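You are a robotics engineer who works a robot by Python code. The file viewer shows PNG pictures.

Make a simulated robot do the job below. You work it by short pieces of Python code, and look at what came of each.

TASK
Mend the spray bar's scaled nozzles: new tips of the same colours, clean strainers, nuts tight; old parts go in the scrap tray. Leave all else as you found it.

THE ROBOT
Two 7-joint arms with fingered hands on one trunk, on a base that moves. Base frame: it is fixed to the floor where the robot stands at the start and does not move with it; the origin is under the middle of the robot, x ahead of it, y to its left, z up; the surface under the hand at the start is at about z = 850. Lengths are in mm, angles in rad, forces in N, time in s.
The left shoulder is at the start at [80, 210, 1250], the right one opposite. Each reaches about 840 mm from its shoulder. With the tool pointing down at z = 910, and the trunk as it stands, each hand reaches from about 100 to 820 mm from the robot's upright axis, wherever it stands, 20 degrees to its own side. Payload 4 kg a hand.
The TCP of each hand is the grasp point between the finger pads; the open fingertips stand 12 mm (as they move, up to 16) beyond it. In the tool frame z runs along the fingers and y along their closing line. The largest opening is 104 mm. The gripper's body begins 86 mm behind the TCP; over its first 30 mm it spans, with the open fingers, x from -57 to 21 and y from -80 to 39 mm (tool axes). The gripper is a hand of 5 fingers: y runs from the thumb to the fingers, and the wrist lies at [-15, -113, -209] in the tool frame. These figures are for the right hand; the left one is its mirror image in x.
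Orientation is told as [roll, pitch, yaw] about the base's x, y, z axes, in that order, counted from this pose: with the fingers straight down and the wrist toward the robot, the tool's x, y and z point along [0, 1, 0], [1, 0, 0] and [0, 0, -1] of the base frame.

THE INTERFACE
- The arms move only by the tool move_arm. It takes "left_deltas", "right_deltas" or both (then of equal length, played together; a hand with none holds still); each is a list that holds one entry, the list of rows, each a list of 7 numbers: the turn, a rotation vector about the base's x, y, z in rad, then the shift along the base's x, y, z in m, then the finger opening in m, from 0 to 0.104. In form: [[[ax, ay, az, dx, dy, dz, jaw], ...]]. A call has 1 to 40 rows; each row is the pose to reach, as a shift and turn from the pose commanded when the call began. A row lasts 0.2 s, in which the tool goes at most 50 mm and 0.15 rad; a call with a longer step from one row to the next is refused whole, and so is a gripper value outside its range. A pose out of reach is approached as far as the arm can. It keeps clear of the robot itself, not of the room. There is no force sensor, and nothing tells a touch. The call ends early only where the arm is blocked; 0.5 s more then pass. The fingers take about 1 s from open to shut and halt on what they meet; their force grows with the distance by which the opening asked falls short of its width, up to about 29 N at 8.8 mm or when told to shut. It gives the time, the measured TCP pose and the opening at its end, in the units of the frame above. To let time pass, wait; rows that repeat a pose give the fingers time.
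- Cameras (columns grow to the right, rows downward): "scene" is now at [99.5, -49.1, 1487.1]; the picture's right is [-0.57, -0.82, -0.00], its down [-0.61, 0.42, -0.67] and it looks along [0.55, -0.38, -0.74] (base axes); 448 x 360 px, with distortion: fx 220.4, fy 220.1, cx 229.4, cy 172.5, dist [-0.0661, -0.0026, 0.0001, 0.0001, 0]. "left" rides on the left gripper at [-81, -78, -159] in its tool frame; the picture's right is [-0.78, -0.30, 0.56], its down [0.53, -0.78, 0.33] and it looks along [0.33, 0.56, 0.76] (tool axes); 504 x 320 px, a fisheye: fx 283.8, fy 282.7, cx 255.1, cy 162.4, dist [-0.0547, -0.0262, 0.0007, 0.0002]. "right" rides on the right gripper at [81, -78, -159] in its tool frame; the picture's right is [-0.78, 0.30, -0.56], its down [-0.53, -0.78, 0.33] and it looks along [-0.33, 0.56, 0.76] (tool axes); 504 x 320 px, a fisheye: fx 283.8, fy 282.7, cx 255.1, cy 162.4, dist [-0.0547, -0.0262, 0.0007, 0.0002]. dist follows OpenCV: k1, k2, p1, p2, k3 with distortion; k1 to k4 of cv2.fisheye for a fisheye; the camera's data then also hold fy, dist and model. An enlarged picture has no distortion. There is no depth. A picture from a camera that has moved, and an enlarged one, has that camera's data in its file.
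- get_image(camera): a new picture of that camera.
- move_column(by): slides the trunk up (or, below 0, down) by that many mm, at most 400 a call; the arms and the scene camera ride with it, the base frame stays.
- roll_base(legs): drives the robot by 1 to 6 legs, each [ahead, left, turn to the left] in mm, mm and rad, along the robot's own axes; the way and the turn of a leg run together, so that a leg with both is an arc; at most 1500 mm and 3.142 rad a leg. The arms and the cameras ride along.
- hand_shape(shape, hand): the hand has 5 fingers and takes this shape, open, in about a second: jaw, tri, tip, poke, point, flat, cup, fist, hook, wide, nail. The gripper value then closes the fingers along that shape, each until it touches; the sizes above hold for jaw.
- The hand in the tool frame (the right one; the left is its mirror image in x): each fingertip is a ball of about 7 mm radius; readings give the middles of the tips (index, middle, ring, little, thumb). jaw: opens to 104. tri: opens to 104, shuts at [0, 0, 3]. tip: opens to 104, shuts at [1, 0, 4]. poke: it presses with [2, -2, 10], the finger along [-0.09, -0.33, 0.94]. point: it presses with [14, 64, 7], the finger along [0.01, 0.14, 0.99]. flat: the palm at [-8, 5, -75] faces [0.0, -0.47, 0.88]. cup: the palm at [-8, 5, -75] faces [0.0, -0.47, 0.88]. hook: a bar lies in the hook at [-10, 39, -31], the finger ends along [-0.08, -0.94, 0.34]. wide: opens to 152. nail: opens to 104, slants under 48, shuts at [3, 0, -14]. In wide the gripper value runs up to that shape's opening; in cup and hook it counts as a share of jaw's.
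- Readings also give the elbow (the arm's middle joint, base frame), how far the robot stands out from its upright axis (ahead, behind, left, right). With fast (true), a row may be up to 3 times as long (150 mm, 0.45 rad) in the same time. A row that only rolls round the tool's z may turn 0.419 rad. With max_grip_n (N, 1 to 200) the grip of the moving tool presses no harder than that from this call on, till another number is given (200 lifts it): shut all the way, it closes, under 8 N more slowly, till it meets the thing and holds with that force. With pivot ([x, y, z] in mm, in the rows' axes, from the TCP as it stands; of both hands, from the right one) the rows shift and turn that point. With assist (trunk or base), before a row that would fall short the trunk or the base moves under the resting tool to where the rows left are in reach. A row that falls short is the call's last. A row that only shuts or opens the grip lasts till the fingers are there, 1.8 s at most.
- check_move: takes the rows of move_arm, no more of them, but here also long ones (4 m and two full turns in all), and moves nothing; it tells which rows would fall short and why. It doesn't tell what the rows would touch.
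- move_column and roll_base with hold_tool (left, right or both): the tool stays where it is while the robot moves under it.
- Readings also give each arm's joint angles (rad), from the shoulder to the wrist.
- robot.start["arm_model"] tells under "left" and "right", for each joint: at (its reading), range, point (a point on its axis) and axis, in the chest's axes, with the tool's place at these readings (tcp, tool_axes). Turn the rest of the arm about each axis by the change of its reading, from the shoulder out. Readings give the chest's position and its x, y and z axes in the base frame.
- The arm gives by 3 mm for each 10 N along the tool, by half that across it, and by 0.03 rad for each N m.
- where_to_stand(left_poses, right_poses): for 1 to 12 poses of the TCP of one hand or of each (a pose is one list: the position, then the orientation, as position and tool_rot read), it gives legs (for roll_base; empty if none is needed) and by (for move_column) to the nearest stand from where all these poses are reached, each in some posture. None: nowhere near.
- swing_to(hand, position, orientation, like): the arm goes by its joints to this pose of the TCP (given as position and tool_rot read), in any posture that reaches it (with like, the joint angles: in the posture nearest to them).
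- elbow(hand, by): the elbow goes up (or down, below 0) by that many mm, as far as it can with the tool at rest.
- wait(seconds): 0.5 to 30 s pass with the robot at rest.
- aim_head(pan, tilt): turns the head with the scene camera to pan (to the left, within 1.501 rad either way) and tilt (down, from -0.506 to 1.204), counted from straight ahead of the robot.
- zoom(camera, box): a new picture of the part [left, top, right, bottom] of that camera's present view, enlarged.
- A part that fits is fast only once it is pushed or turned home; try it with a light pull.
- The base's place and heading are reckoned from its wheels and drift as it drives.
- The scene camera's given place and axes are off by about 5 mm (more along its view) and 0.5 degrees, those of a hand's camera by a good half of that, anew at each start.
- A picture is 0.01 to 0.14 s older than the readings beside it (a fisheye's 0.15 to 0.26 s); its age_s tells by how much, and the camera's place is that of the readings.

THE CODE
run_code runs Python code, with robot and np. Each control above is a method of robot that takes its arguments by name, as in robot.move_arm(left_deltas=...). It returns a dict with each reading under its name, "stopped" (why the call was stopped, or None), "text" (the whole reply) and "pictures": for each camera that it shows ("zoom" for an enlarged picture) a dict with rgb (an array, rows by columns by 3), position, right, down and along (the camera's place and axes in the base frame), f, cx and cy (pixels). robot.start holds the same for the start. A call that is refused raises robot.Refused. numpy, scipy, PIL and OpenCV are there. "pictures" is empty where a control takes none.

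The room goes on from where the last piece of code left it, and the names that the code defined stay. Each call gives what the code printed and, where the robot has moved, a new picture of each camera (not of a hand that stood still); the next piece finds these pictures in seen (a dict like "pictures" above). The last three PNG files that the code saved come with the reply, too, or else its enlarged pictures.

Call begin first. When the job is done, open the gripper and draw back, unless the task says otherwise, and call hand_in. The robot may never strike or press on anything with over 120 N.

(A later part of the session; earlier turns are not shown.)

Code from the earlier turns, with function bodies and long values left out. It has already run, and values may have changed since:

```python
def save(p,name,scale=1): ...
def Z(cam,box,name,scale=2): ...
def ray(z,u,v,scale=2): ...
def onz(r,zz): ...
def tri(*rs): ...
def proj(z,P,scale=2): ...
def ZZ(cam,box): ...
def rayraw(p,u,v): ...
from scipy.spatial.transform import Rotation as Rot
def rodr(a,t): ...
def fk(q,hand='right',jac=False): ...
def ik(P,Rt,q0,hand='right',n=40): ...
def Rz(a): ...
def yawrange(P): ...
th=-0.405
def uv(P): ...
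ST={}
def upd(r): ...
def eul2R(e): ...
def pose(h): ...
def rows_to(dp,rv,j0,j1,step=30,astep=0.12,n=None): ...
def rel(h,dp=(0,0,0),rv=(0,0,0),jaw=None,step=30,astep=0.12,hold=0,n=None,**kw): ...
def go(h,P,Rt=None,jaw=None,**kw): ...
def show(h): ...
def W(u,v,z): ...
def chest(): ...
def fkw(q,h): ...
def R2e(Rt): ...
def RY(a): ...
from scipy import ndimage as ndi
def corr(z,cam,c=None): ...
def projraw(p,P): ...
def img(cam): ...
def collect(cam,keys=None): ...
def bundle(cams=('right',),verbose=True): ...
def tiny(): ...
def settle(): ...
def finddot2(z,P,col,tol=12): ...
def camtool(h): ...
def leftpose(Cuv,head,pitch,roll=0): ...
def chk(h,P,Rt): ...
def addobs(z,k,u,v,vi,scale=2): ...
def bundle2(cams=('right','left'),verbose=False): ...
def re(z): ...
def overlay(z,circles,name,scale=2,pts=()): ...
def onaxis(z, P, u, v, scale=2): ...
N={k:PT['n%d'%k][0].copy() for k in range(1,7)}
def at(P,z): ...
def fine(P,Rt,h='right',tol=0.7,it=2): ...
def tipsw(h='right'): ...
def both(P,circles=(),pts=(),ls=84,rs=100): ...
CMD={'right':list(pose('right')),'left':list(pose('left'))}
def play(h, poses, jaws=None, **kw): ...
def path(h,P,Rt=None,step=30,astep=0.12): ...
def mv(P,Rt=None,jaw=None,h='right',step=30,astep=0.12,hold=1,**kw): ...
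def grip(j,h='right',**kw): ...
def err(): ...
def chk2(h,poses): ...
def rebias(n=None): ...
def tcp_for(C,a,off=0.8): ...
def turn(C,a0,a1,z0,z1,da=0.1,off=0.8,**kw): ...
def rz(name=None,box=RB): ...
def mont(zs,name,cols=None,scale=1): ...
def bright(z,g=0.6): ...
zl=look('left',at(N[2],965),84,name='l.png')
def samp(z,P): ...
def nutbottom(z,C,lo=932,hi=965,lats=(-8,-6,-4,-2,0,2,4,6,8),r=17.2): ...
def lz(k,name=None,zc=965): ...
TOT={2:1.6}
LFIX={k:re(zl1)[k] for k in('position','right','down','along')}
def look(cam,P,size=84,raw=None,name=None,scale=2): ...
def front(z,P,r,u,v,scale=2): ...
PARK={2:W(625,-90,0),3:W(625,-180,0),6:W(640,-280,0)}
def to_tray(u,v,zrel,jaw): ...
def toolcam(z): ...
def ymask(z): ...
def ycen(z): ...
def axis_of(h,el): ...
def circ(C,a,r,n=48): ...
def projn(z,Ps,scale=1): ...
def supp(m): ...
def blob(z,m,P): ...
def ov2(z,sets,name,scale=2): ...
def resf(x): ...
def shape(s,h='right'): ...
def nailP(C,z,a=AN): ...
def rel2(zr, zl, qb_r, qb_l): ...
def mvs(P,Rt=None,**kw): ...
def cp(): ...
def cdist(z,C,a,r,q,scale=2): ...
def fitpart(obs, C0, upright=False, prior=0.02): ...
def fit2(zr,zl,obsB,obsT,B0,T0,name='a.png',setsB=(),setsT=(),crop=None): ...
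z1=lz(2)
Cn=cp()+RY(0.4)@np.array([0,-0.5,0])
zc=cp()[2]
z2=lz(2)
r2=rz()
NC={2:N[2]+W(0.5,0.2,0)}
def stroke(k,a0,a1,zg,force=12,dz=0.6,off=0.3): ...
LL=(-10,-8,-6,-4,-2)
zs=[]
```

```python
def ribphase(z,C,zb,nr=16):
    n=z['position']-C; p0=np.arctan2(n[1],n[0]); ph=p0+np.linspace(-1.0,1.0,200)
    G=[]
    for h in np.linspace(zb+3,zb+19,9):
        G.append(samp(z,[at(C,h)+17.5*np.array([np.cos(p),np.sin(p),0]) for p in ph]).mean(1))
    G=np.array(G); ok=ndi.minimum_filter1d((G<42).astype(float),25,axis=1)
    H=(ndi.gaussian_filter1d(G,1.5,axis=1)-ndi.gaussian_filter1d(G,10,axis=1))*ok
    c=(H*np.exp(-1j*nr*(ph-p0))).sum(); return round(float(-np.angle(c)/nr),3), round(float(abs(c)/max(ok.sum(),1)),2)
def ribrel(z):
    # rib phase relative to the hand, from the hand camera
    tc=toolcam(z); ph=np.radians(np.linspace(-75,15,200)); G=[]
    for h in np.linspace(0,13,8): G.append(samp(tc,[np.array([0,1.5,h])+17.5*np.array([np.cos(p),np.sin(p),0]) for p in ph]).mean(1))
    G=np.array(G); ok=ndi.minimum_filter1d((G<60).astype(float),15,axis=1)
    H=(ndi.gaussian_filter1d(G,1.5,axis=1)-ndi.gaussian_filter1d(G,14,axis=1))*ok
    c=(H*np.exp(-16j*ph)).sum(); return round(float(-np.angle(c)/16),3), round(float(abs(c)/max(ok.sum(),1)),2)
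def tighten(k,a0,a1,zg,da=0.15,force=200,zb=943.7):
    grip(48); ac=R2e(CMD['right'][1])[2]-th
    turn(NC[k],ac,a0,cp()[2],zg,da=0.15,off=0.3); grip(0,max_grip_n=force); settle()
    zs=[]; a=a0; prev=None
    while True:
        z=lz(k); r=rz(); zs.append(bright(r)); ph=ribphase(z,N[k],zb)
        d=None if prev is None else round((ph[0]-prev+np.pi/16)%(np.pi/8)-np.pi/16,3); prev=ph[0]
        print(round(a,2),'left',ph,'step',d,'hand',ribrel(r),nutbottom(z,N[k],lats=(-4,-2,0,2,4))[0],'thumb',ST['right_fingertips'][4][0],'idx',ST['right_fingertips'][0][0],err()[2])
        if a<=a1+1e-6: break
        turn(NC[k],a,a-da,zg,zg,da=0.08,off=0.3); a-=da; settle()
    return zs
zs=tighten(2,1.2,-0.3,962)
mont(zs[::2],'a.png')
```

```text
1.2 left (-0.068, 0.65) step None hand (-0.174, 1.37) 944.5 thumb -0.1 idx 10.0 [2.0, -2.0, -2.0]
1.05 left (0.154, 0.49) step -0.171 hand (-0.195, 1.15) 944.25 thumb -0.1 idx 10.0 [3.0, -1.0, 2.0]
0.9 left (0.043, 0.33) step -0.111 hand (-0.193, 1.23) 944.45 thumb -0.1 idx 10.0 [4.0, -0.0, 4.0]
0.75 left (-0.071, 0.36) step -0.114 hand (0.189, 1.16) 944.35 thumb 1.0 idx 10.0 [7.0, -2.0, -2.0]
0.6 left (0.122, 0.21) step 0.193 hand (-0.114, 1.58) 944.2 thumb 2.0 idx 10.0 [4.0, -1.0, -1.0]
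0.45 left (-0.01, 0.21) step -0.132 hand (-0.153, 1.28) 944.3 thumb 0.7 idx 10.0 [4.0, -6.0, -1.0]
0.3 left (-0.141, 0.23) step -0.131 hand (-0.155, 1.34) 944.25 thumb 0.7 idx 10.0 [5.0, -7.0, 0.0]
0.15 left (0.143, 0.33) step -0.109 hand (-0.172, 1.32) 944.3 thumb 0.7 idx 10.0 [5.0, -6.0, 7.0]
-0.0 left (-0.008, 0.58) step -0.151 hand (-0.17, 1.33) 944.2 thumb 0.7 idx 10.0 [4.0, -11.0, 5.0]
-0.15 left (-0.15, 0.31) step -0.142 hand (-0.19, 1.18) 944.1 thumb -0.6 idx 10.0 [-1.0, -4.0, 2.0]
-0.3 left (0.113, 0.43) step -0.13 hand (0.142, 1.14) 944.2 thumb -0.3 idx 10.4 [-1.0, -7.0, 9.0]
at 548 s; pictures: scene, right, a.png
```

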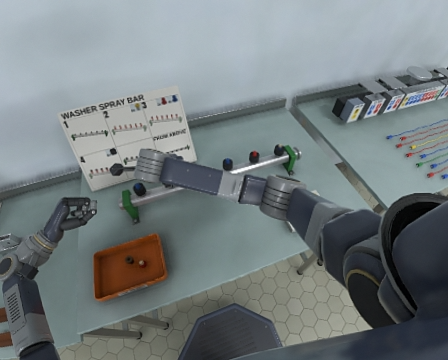

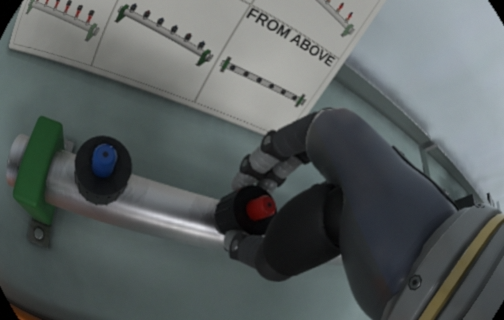

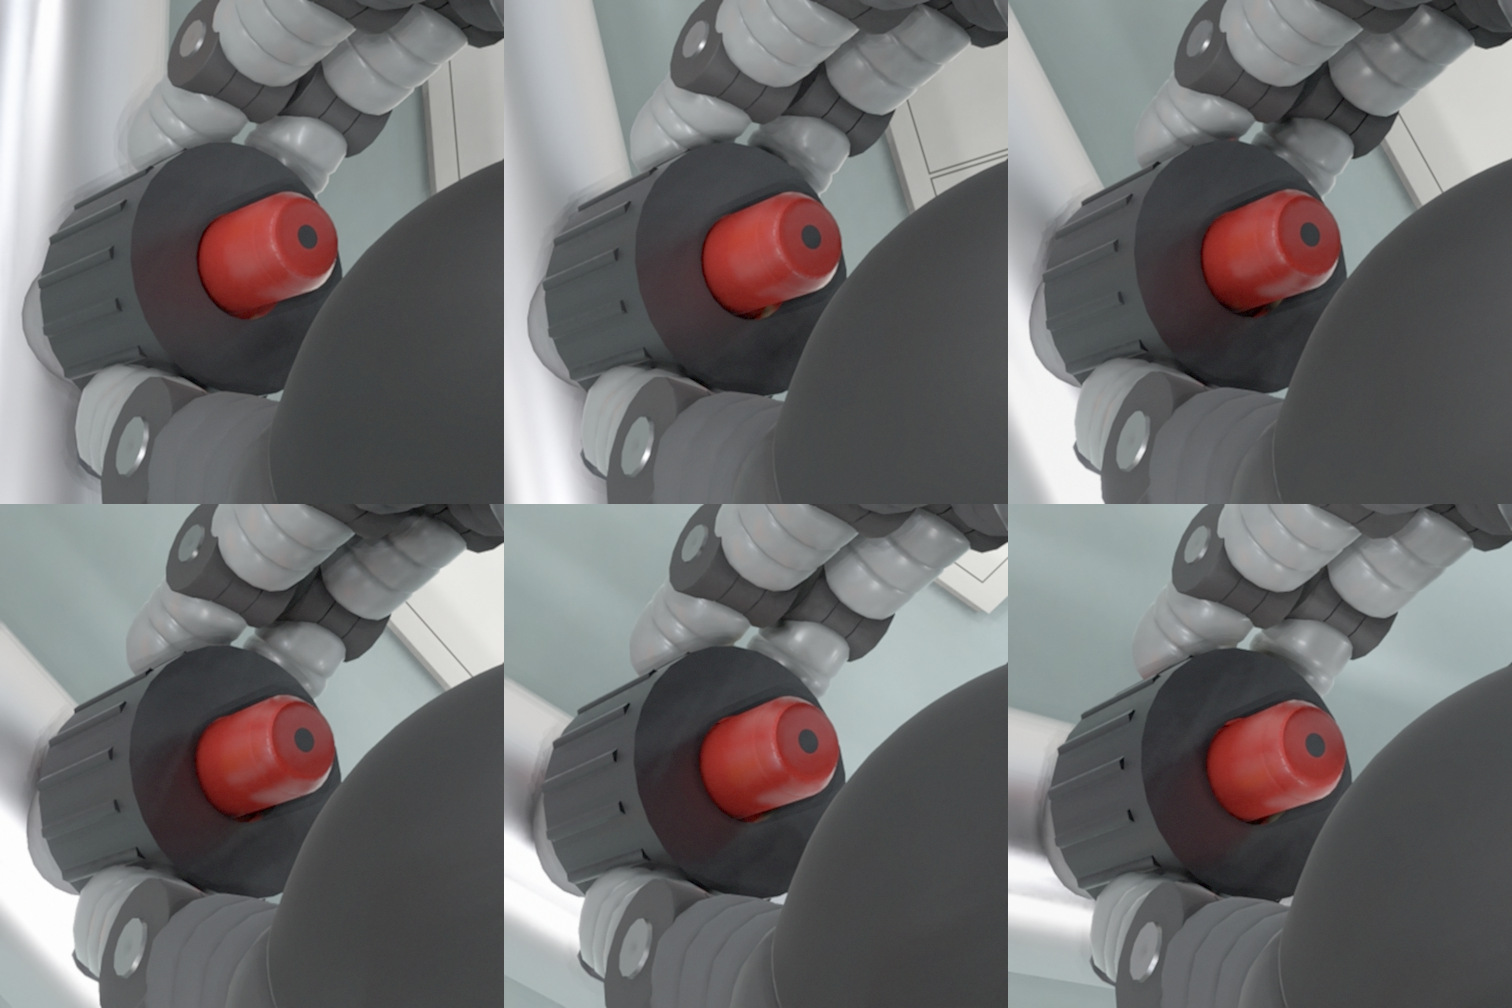

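```python
zs=tighten(2,0.9,0.0,962)
mont(zs[1:],'a.png')
```

```text
0.9 left (0.04, 0.52) step None hand (0.19, 1.22) 943.8 thumb -0.2 idx 8.0 [1.0, 2.0, -1.0]
0.75 left (0.04, 0.57) step 0.0 hand (0.045, 1.0) 944.0 thumb -0.6 idx 9.8 [2.0, 2.0, 6.0]
0.6 left (-0.071, 0.58) step -0.111 hand (0.017, 0.9) 944.0 thumb -1.5 idx 8.5 [6.0, -1.0, 9.0]
0.45 left (0.175, 0.41) step -0.147 hand (-0.09, 1.42) 943.95 thumb -0.3 idx 8.6 [5.0, -4.0, 10.0]
0.3 left (0.172, 0.45) step -0.003 hand (-0.162, 1.3) 944.0 thumb -0.6 idx 8.6 [1.0, 0.0, 11.0]
0.15 left (0.046, 0.42) step -0.126 hand (0.17, 1.15) 944.0 thumb -1.6 idx 8.6 [6.0, -5.0, 12.0]
-0.0 left (-0.058, 0.49) step -0.104 hand (0.131, 0.89) 944.0 thumb -1.6 idx 8.2 [6.0, -11.0, 17.0]
at 561 s; pictures: scene, right, a.png
```

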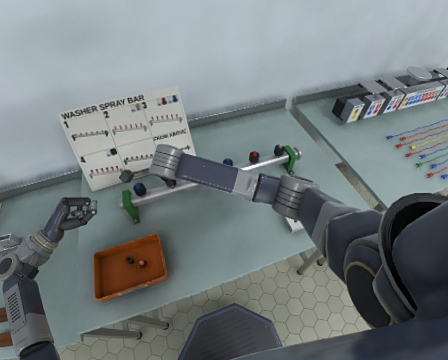

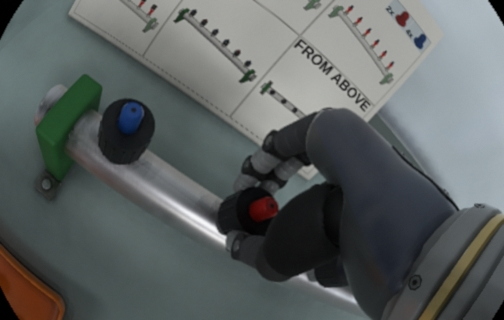

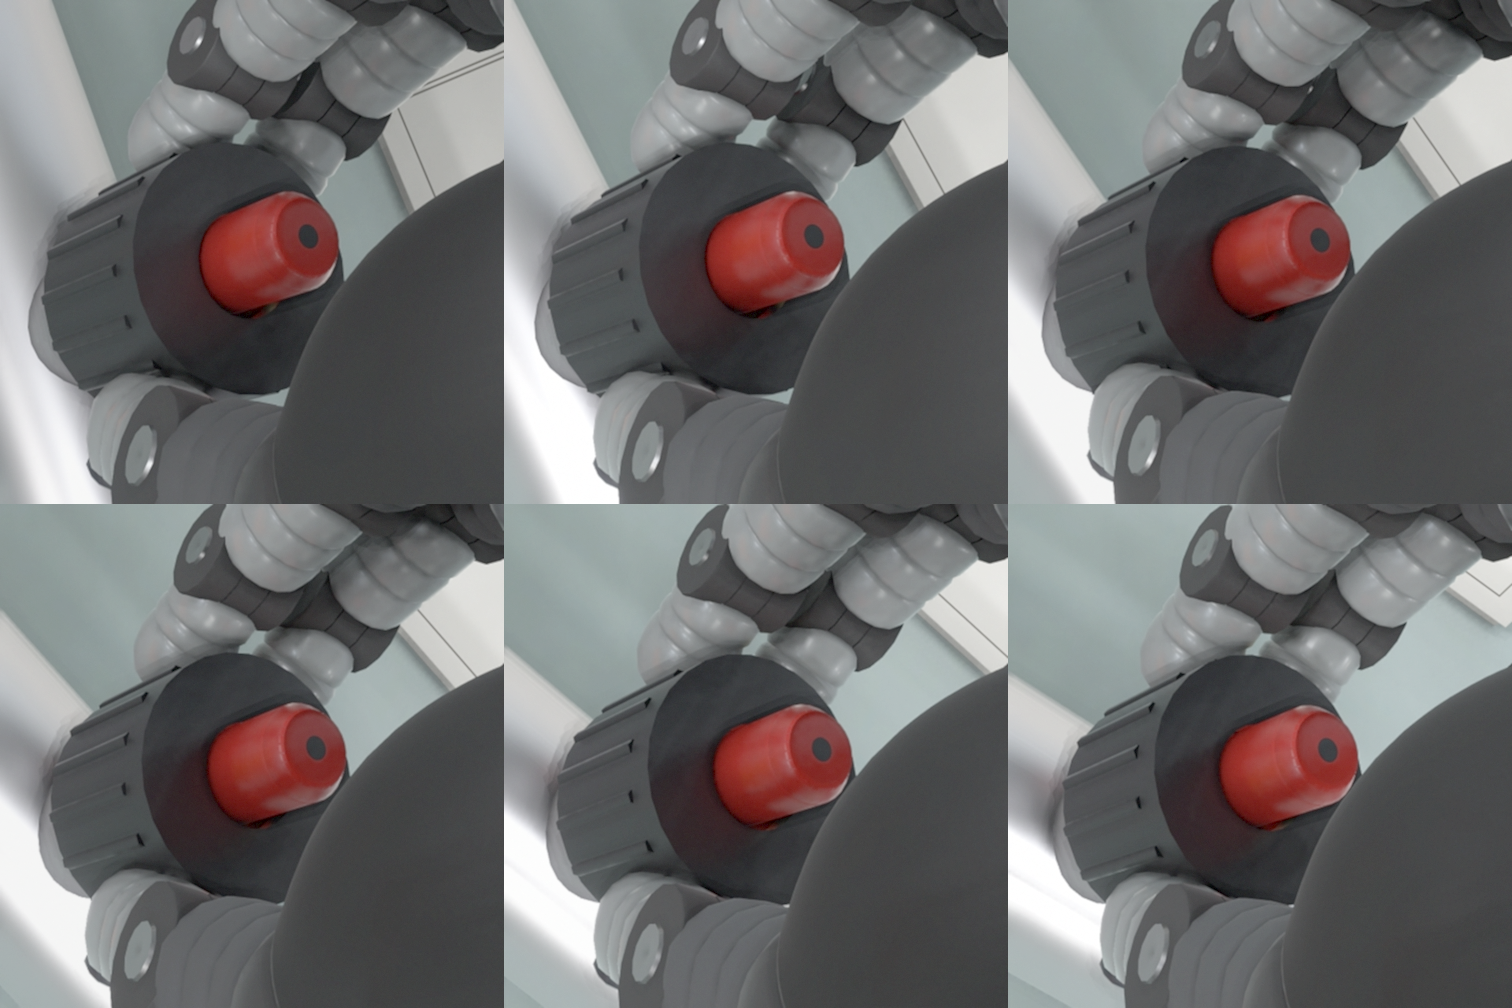

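```python
zs=tighten(2,0.9,0.15,962)
mont(zs,'a.png')
```

```text
0.9 left (-0.182, 0.77) step None hand (0.0, 0.36) 943.95 thumb 1.5 idx 8.9 [5.0, -4.0, -1.0]
0.75 left (-0.171, 0.62) step 0.011 hand (0.126, 1.09) 944.05 thumb -2.1 idx 10.5 [6.0, -2.0, 10.0]
0.6 left (-0.182, 0.26) step -0.011 hand (-0.048, 0.41) 944.05 thumb -4.4 idx 8.8 [10.0, -0.0, 14.0]
0.45 left (-0.023, 0.31) step 0.159 hand (-0.039, 0.69) 943.95 thumb -0.6 idx 8.8 [8.0, 0.0, 26.0]
0.3 left (-0.149, 0.38) step -0.126 hand (-0.075, 1.17) 944.2 thumb 0.4 idx 8.8 [5.0, 1.0, 27.0]
0.15 left (0.086, 0.15) step -0.158 hand (-0.102, 1.44) 944.05 thumb 0.3 idx 10.2 [4.0, -4.0, 34.0]
at 573 s; pictures: scene, right, a.png
```

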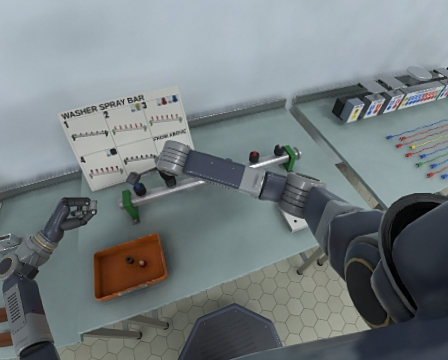

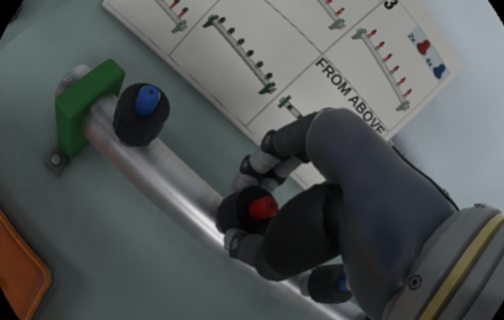

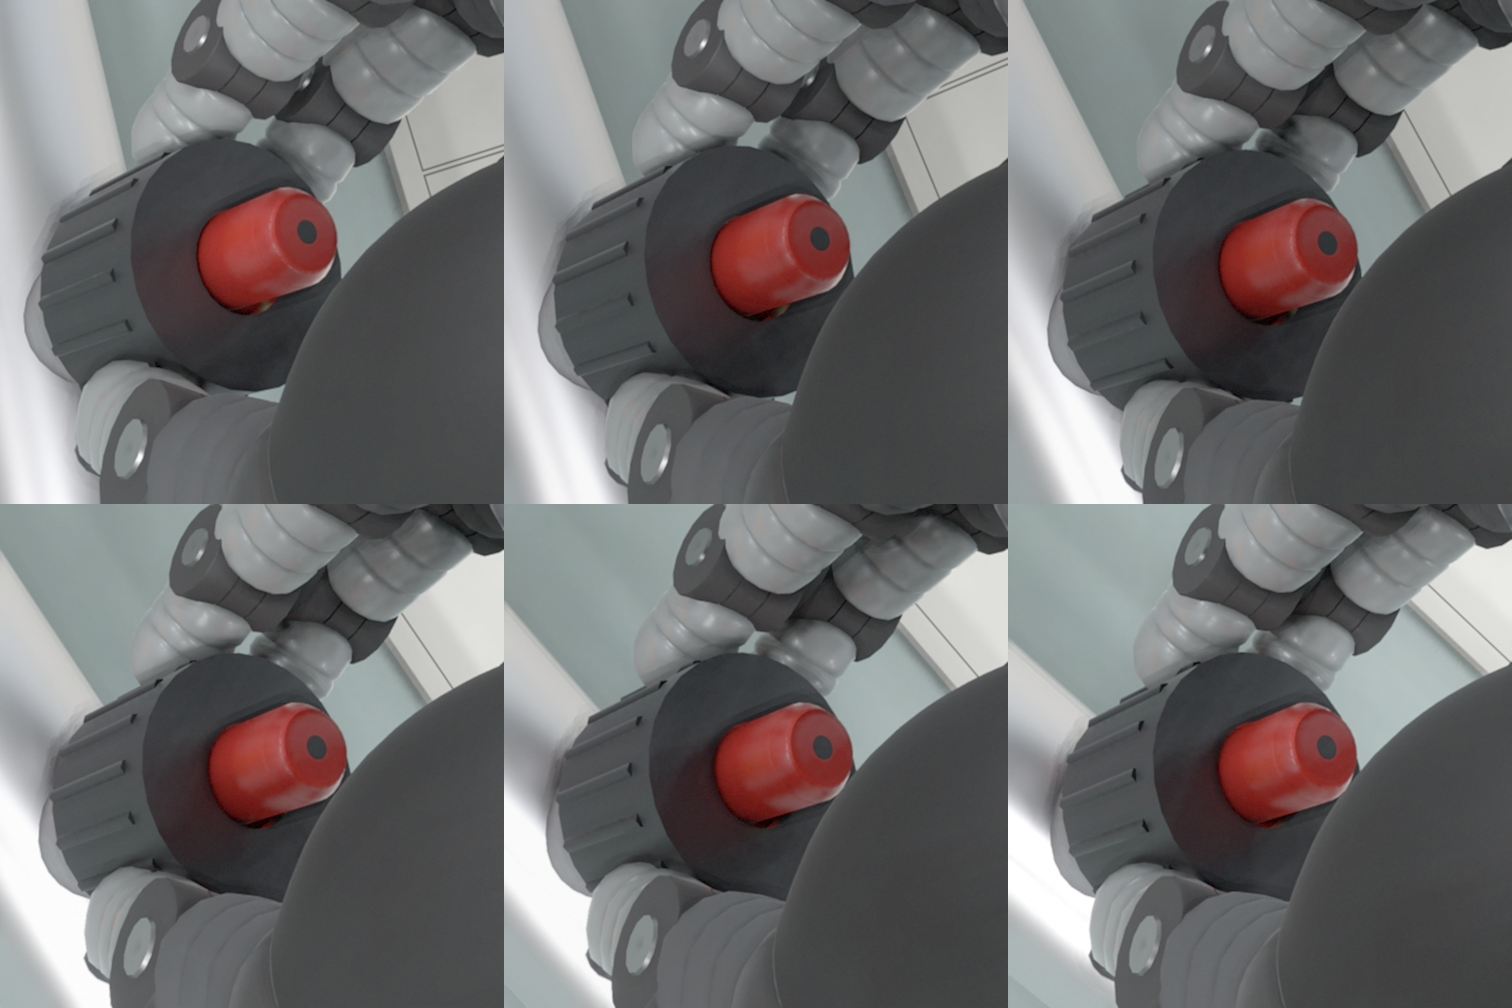

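```python
grip(50); settle(); mv(at(cp(),1030),step=15); settle()
z=lz(2,'a.png'); print('n2',nutbottom(z,N[2]),ribphase(z,N[2],943.7),'n3',nutbottom(z,N[3]))
z0=dict(zl); z0.update(LFIX); print('start n2',nutbottom(z0,N[2]),ribphase(z0,N[2],943.7),'n3',nutbottom(z0,N[3]),ribphase(z0,N[3],944.2),'now',ribphase(z,N[3],944.2))
NC[3]=N[3]+W(0.5,0.2,0); NC[6]=N[6]+W(0.5,0.2,0)
mv(tcp_for(at(NC[3],1030),-0.6,0.3),RY(-0.6)); mvs(tcp_for(at(NC[3],962),-0.6,0.3),step=12); print(err(),ST['right_joint angles'])
r1=rz('r.png'); z1=lz(3,'l.png')
```

```text
n2 (943.65, 0.05) (-0.18, 0.42) n3 (944.25, 0.09)
start n2 (943.75, 0.1) (-0.066, 0.54) n3 (944.25, 0.08) (0.15, 0.57) now (0.193, 0.32)
('err uv', [-0.7, -1.5, -0.2], [1.0, -3.0, 7.0]) [0.223, 0.857, -1.138, 1.351, 0.124, -1.646, 1.401]
at 581 s; pictures: scene, right, a.png, r.png, l.png
```

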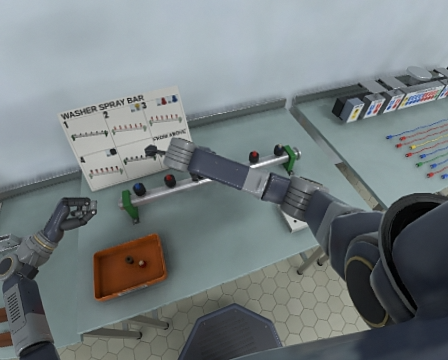

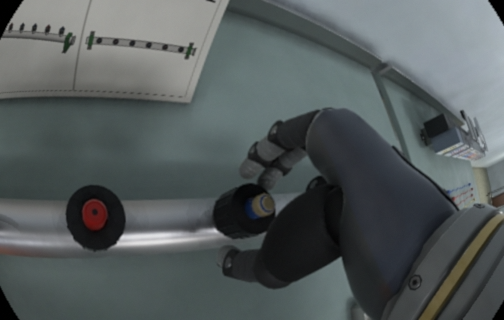

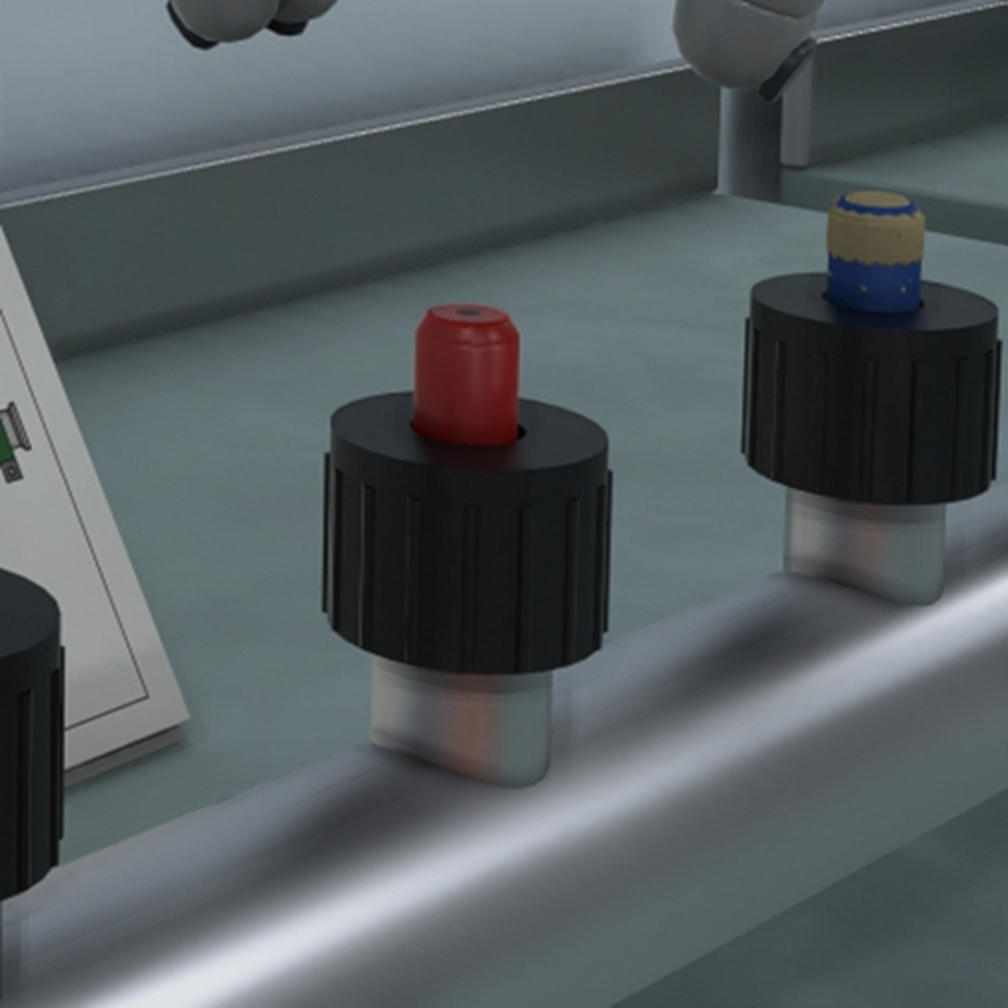

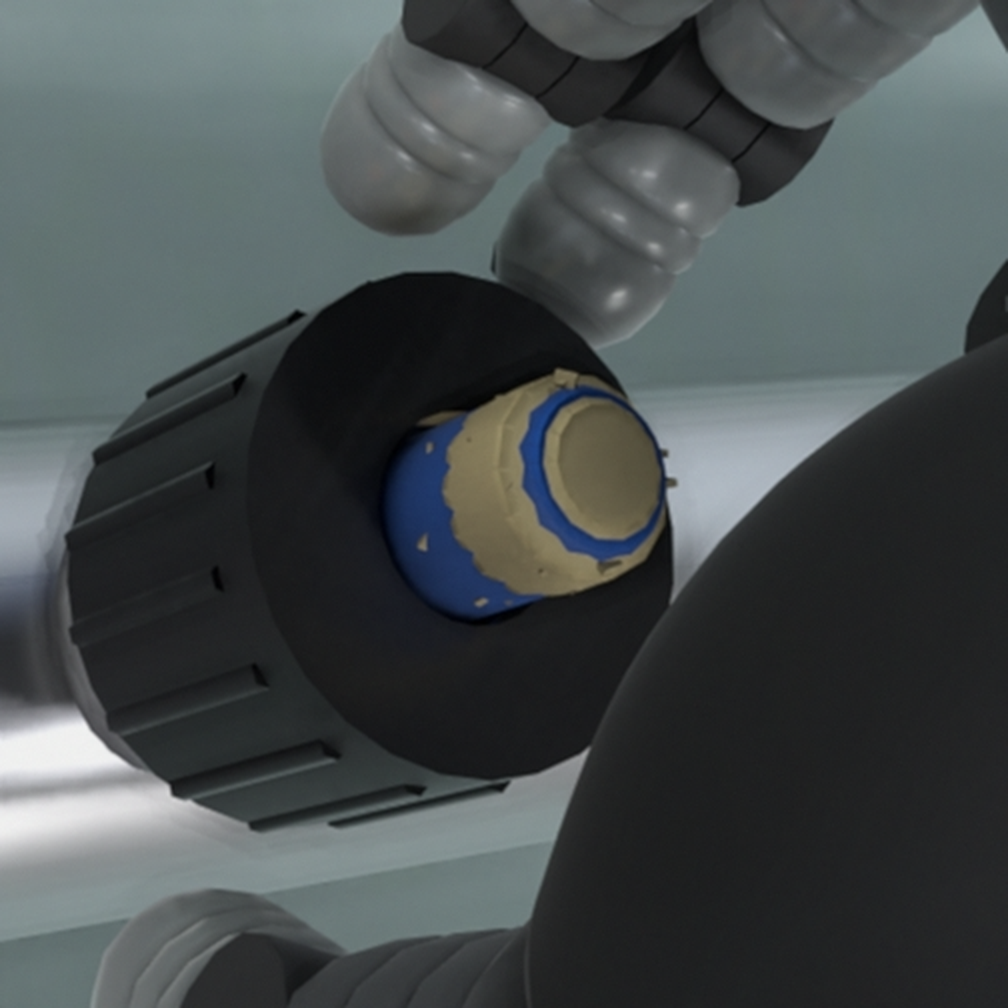

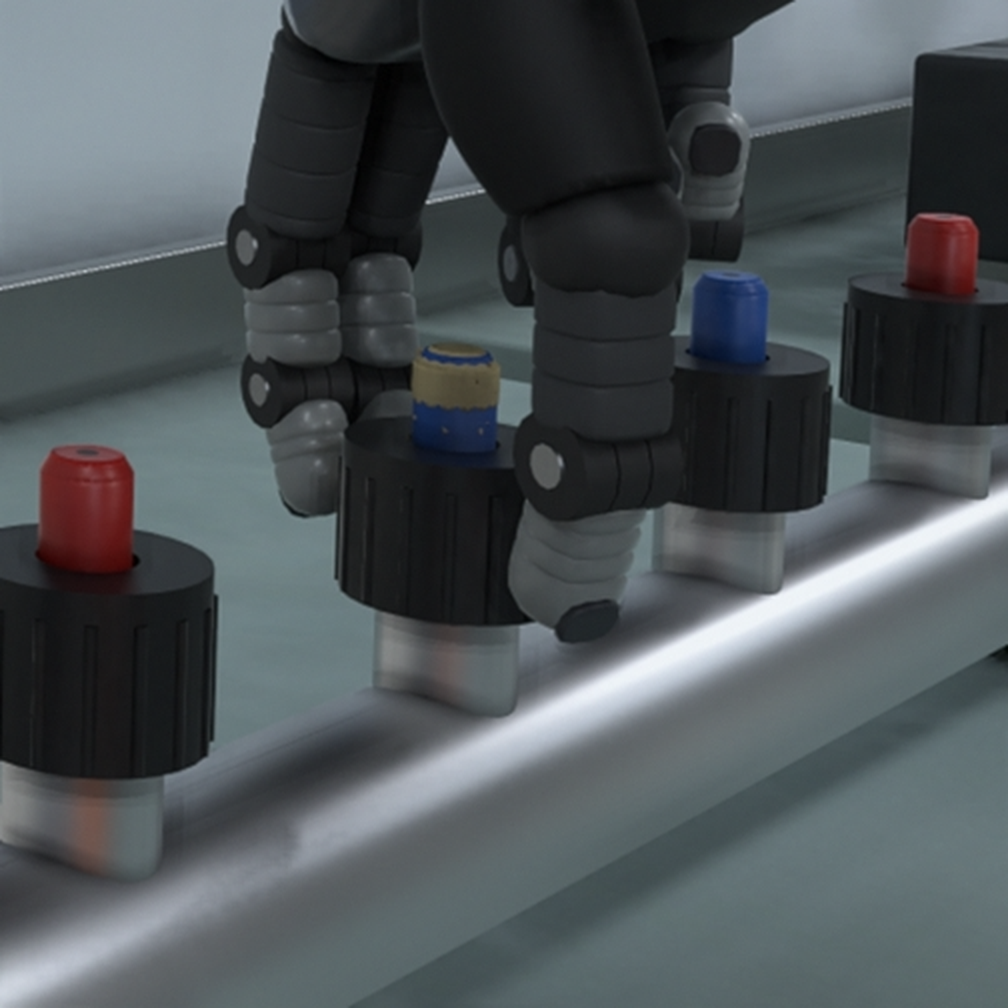

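```python
NC[3]=NC[3]+W(0.5,0.7,0)
zs=[]; turn(NC[3],-0.6,-0.1,962,962,da=0.15,off=0.3); grip(0,max_grip_n=200); settle(); a=-0.1; prev=None
def errnow():
    p,Rm=pose('right'); return uv(p-cp()).round(1).tolist(), uv(Rot.from_matrix(Rm@CMD['right'][1].T).as_rotvec()*1000).round(0).tolist()
for i in range(11):
    z=lz(3); r=rz(); ph=ribphase(z,N[3],944.2); d=None if prev is None else round((ph[0]-prev+np.pi/16)%(np.pi/8)-np.pi/16,3); prev=ph[0]; zs.append(bright(r))
    print(round(a,2),'left',ph,'step',d,'hand',ribrel(r),'thumb',ST['right_fingertips'][4][0],errnow())
    turn(NC[3],a,a+0.12,962,962,da=0.06,off=0.3); a+=0.12; settle()
TOT[3]=1.1
mont(zs[::2],'a.png')
```

```text
-0.1 left (-0.115, 0.28) step None hand (-0.166, 0.05) thumb 0.4 ([-1.0, -1.3, -0.8], [1.0, -7.0, 0.0])
0.02 left (-0.171, 0.13) step -0.056 hand (0.048, 0.16) thumb 3.2 ([-1.0, -1.6, -0.8], [2.0, -5.0, -2.0])
0.14 left (0.19, 0.08) step -0.032 hand (-0.114, 0.44) thumb 3.7 ([-0.3, -1.5, 0.7], [-1.0, -1.0, -9.0])
0.26 left (-0.136, 0.58) step 0.067 hand (0.017, 0.3) thumb -5.4 ([-1.1, 0.1, 0.4], [1.0, -2.0, 2.0])
0.38 left (-0.113, 0.63) step 0.023 hand (-0.194, 0.67) thumb -2.2 ([-1.4, 0.5, -0.6], [7.0, 1.0, 0.0])
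0.5 left (-0.089, 0.64) step 0.024 hand (-0.03, 0.46) thumb 2.0 ([0.2, 0.4, 0.1], [5.0, -2.0, -3.0])
0.62 left (0.015, 0.69) step 0.104 hand (-0.02, 0.58) thumb 2.0 ([0.0, 0.7, 0.0], [3.0, -0.0, -4.0])
0.74 left (0.157, 0.83) step 0.142 hand (-0.018, 0.49) thumb 1.0 ([-0.1, 0.7, 0.1], [1.0, -1.0, 1.0])
0.86 left (-0.09, 0.84) step 0.146 hand (-0.071, 0.86) thumb 1.0 ([-1.5, -0.4, -0.1], [-0.0, 1.0, 2.0])
0.98 left (0.025, 1.01) step 0.115 hand (-0.078, 1.03) thumb 0.4 ([-1.5, -0.3, -0.2], [8.0, -3.0, 4.0])
1.1 left (0.164, 1.02) step 0.139 hand (-0.086, 1.1) thumb 0.4 ([-1.8, -0.5, -0.1], [5.0, -0.0, 5.0])
at 600 s; pictures: scene, right, a.png
```

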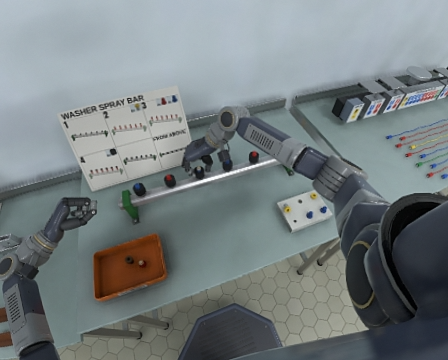

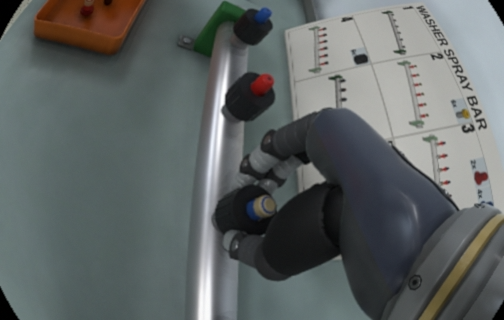

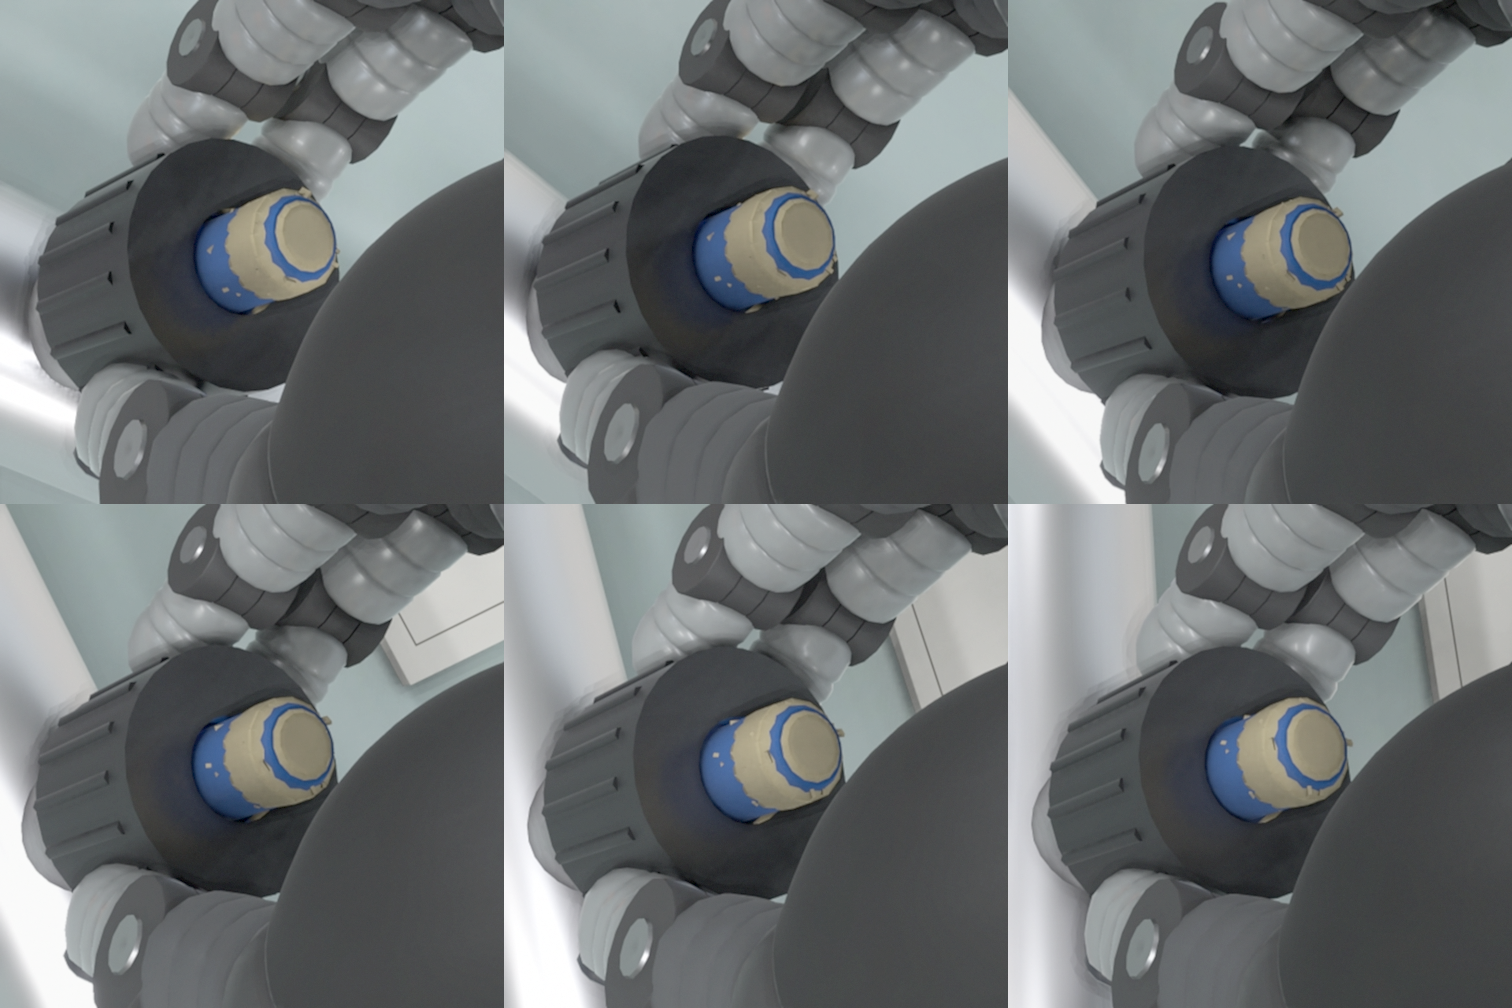

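```python
zs=[]; LR=(2,4,6,8)
for i in range(9):
    o=stroke(3,-0.6,1.2,962.5+0.57*i,force=10,dz=0.6); z=lz(3); b0=nutbottom(z,N[3],lats=LR); zs.append(bright(z)); print(round(TOT[3],2),o,b0,errnow())
mont(zs[-3:],'a.png')
```

```text
2.9 27.3 (945.32, 0.06) ([-0.2, -0.7, -0.5], [6.0, 2.0, 3.0])
4.7 29.6 (945.72, 0.07) ([0.6, -1.8, 0.4], [9.0, -0.0, 5.0])
6.5 28.8 (946.35, 0.07) ([-1.0, -1.7, -0.9], [6.0, -0.0, 5.0])
8.3 28.1 (946.6, 0.15) ([-0.9, -1.1, 0.3], [6.0, 5.0, 3.0])
10.1 28.9 (947.4, 0.07) ([-1.1, -0.5, -0.2], [5.0, 5.0, -1.0])
11.9 26.7 (947.85, 0.28) ([-0.5, -1.0, 0.0], [6.0, 3.0, -1.0])
13.7 27.3 (948.47, 0.09) ([-0.2, -0.5, -0.1], [10.0, 0.0, 5.0])
15.5 30.9 (948.45, 0.27) ([-1.5, -0.9, 1.2], [5.0, 0.0, 3.0])
17.3 26.9 (949.6, 0.24) ([0.1, -1.5, 0.0], [4.0, 3.0, -1.0])
at 696 s; pictures: scene, right, a.png
```

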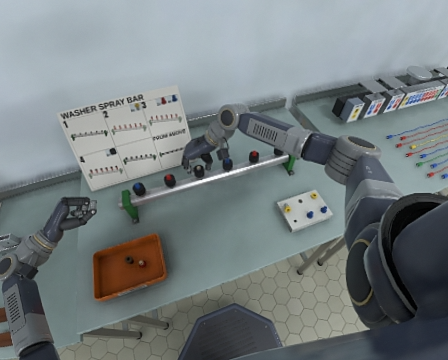

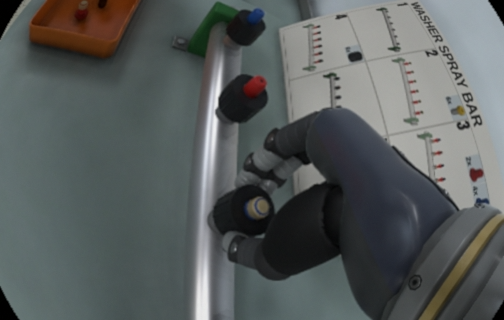

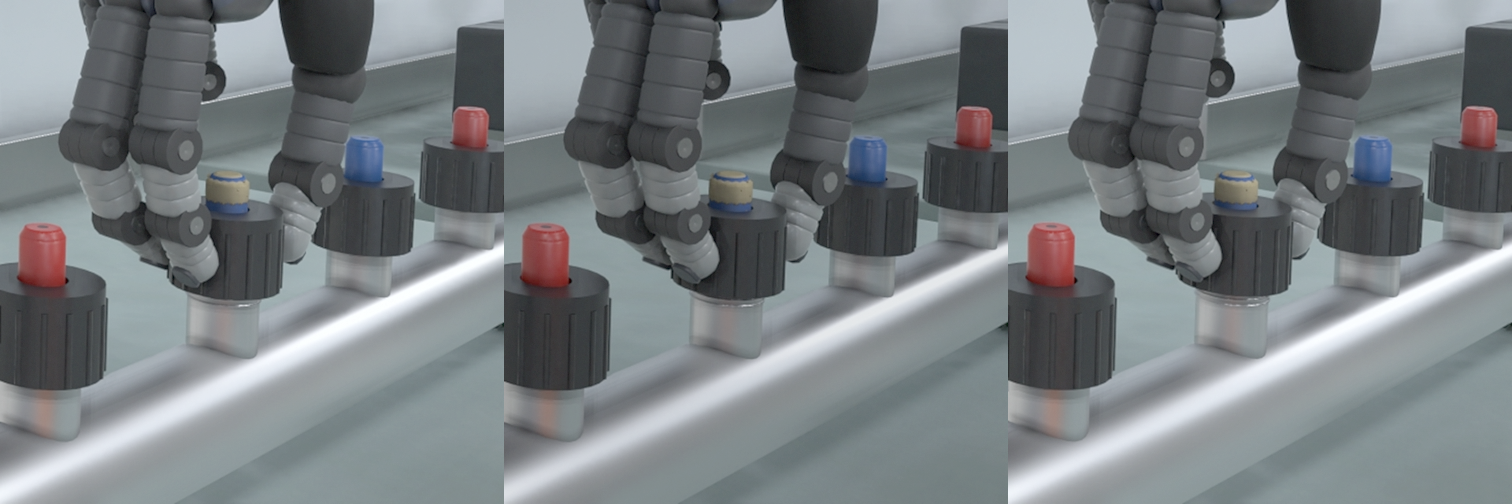

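```python
o=stroke(3,-0.6,1.2,968,force=8,dz=0.6); print(round(TOT[3],2),o,nutbottom(lz(3),N[3],lats=LR))
o=stroke(3,-0.6,0.4,968.5,force=6,dz=0.8); z1=lz(3); print(round(TOT[3],2),o,nutbottom(z1,N[3]))
mvs(cp()+[0,0,3],step=1.5); z2=lz(3); r2=rz(); print(nutbottom(z2,N[3]),errnow())
mont([bright(z) for z in (z1,z2,r2)],'a.png')
```

```text
19.1 28.5 (950.65, 0.32)
20.1 28.8 (950.6, 0.16)
(954.0, 0.56) ([0.5, 0.4, -1.0], [3.0, -1.0, -1.0])
at 716 s; pictures: scene, right, a.png
```

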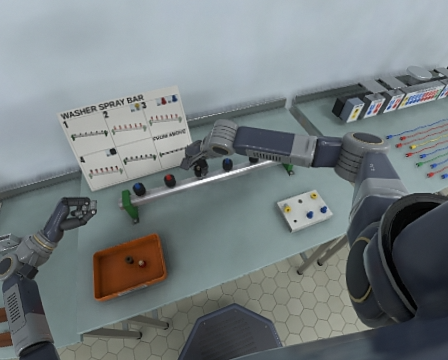

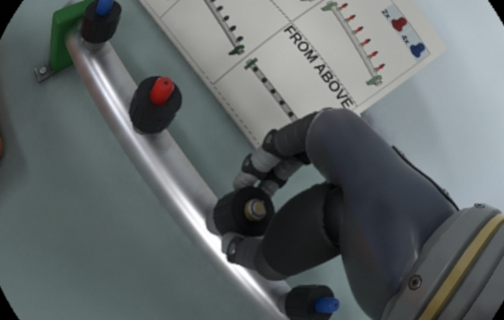

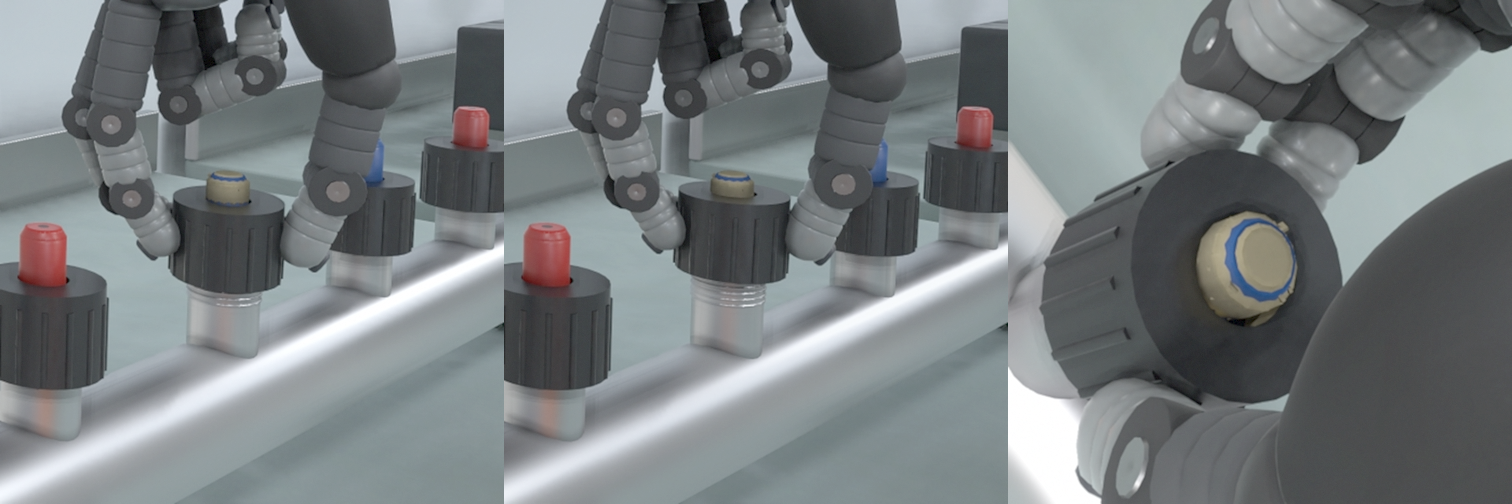

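```python
mv(cp()+W(0.4,0.2,12),step=3); mvs(cp()+[0,0,30],step=5); z1=lz(3); print(ST['right_opening'])
def park(P):
    mv(at(cp(),1030)); mv(at(P,1030),RY(0.4)); mv(at(P,885),step=30); mvs(at(P,865.5),step=4); e=errnow(); grip(52); settle(); r=rz(); mv(at(P,900),step=15); mv(at(P,1020),step=40); return e,r
PARK[3]=W(625,-130,0)
e,r0=park(PARK[3]); print(e)
mv(at(NC[3],1015),RY(0.4),jaw=28); mvs(at(NC[3]+RY(0.4)@np.array([0,0.5,0]),981.5),step=10); z2=lz(3); r2=rz(); print(errnow())
mont([bright(z) for z in (z1,r0,z2,r2)],'a.png',cols=2)
```

```text
26.9
([-0.4, -0.1, 2.0], [2.0, -4.0, -1.0])
([0.0, -2.3, 1.6], [2.0, -1.0, 6.0])
at 733 s; pictures: scene, right, a.png
```

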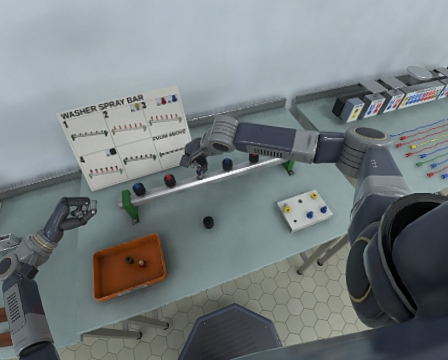

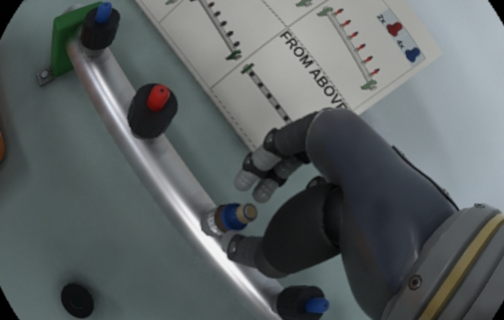

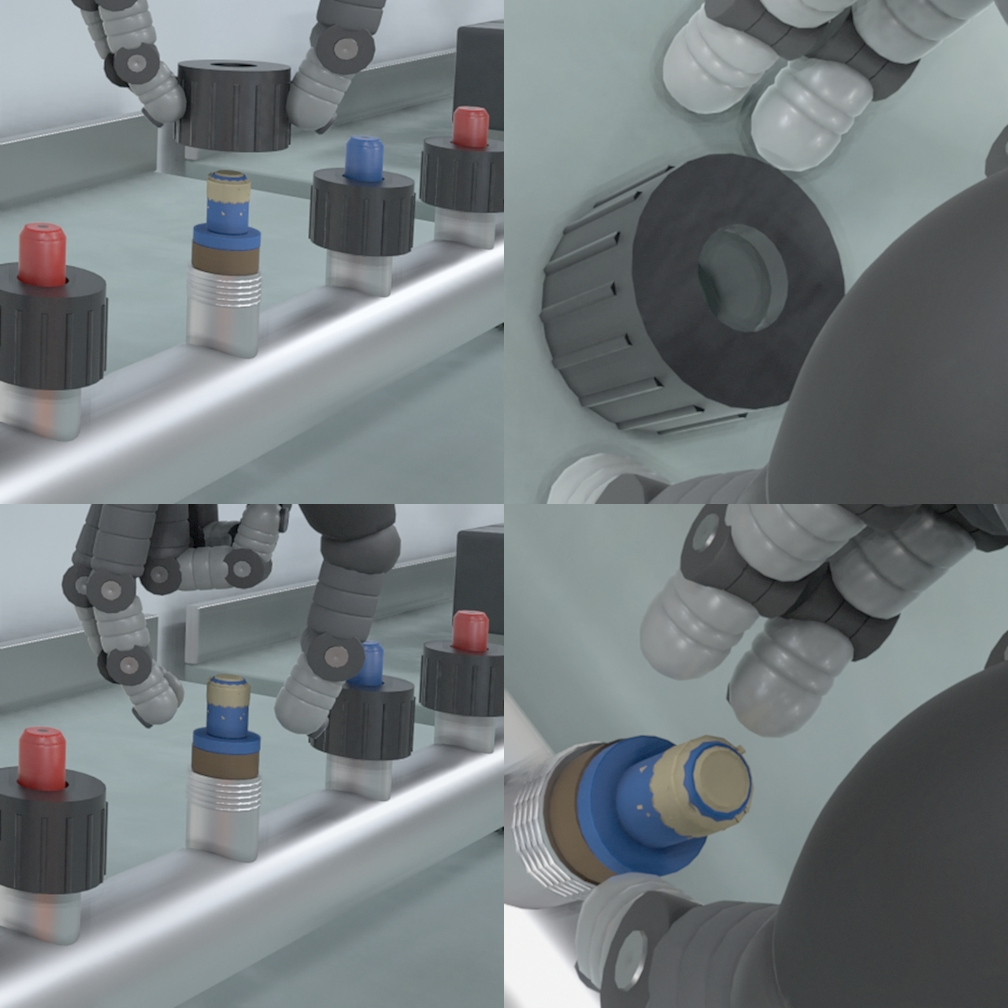

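```python
mv(cp()+RY(0.4)@np.array([0.5,-0.5,0])+[0,0,-1]); grip(0,max_grip_n=4); settle(); print(ST['right_opening'])
mvs(cp()+[0,0,20],step=4); z1=lz(3); print(ST['right_opening']); assert ST['right_opening']>2
o,r0=to_tray(540,140,879,26); print(o); save(r0,'b.png',2)
mv(W(640,-120,1040),step=40); shape('tip'); grip(34)
mv(at(NC[3],1020),RY(0.4)); mvs(at(NC[3],962.5),step=10); z2=lz(3); r2=rz(); print(errnow(),ST['right_fingertips'])
mont([bright(z) for z in (z1,z2,r2)],'a.png')
```

```text
5.7
3.6
4.5
([0.1, -1.5, -0.7], [2.0, -1.0, 6.0]) [[0.4, 23.6, 4.1], [-9.1, -3.7, -46.8], [-25.2, -6.8, -55.1], [-36.2, -7.4, -61.8], [-0.3, -25.4, 2.8]]
at 757 s; pictures: scene, right, b.png, a.png
```

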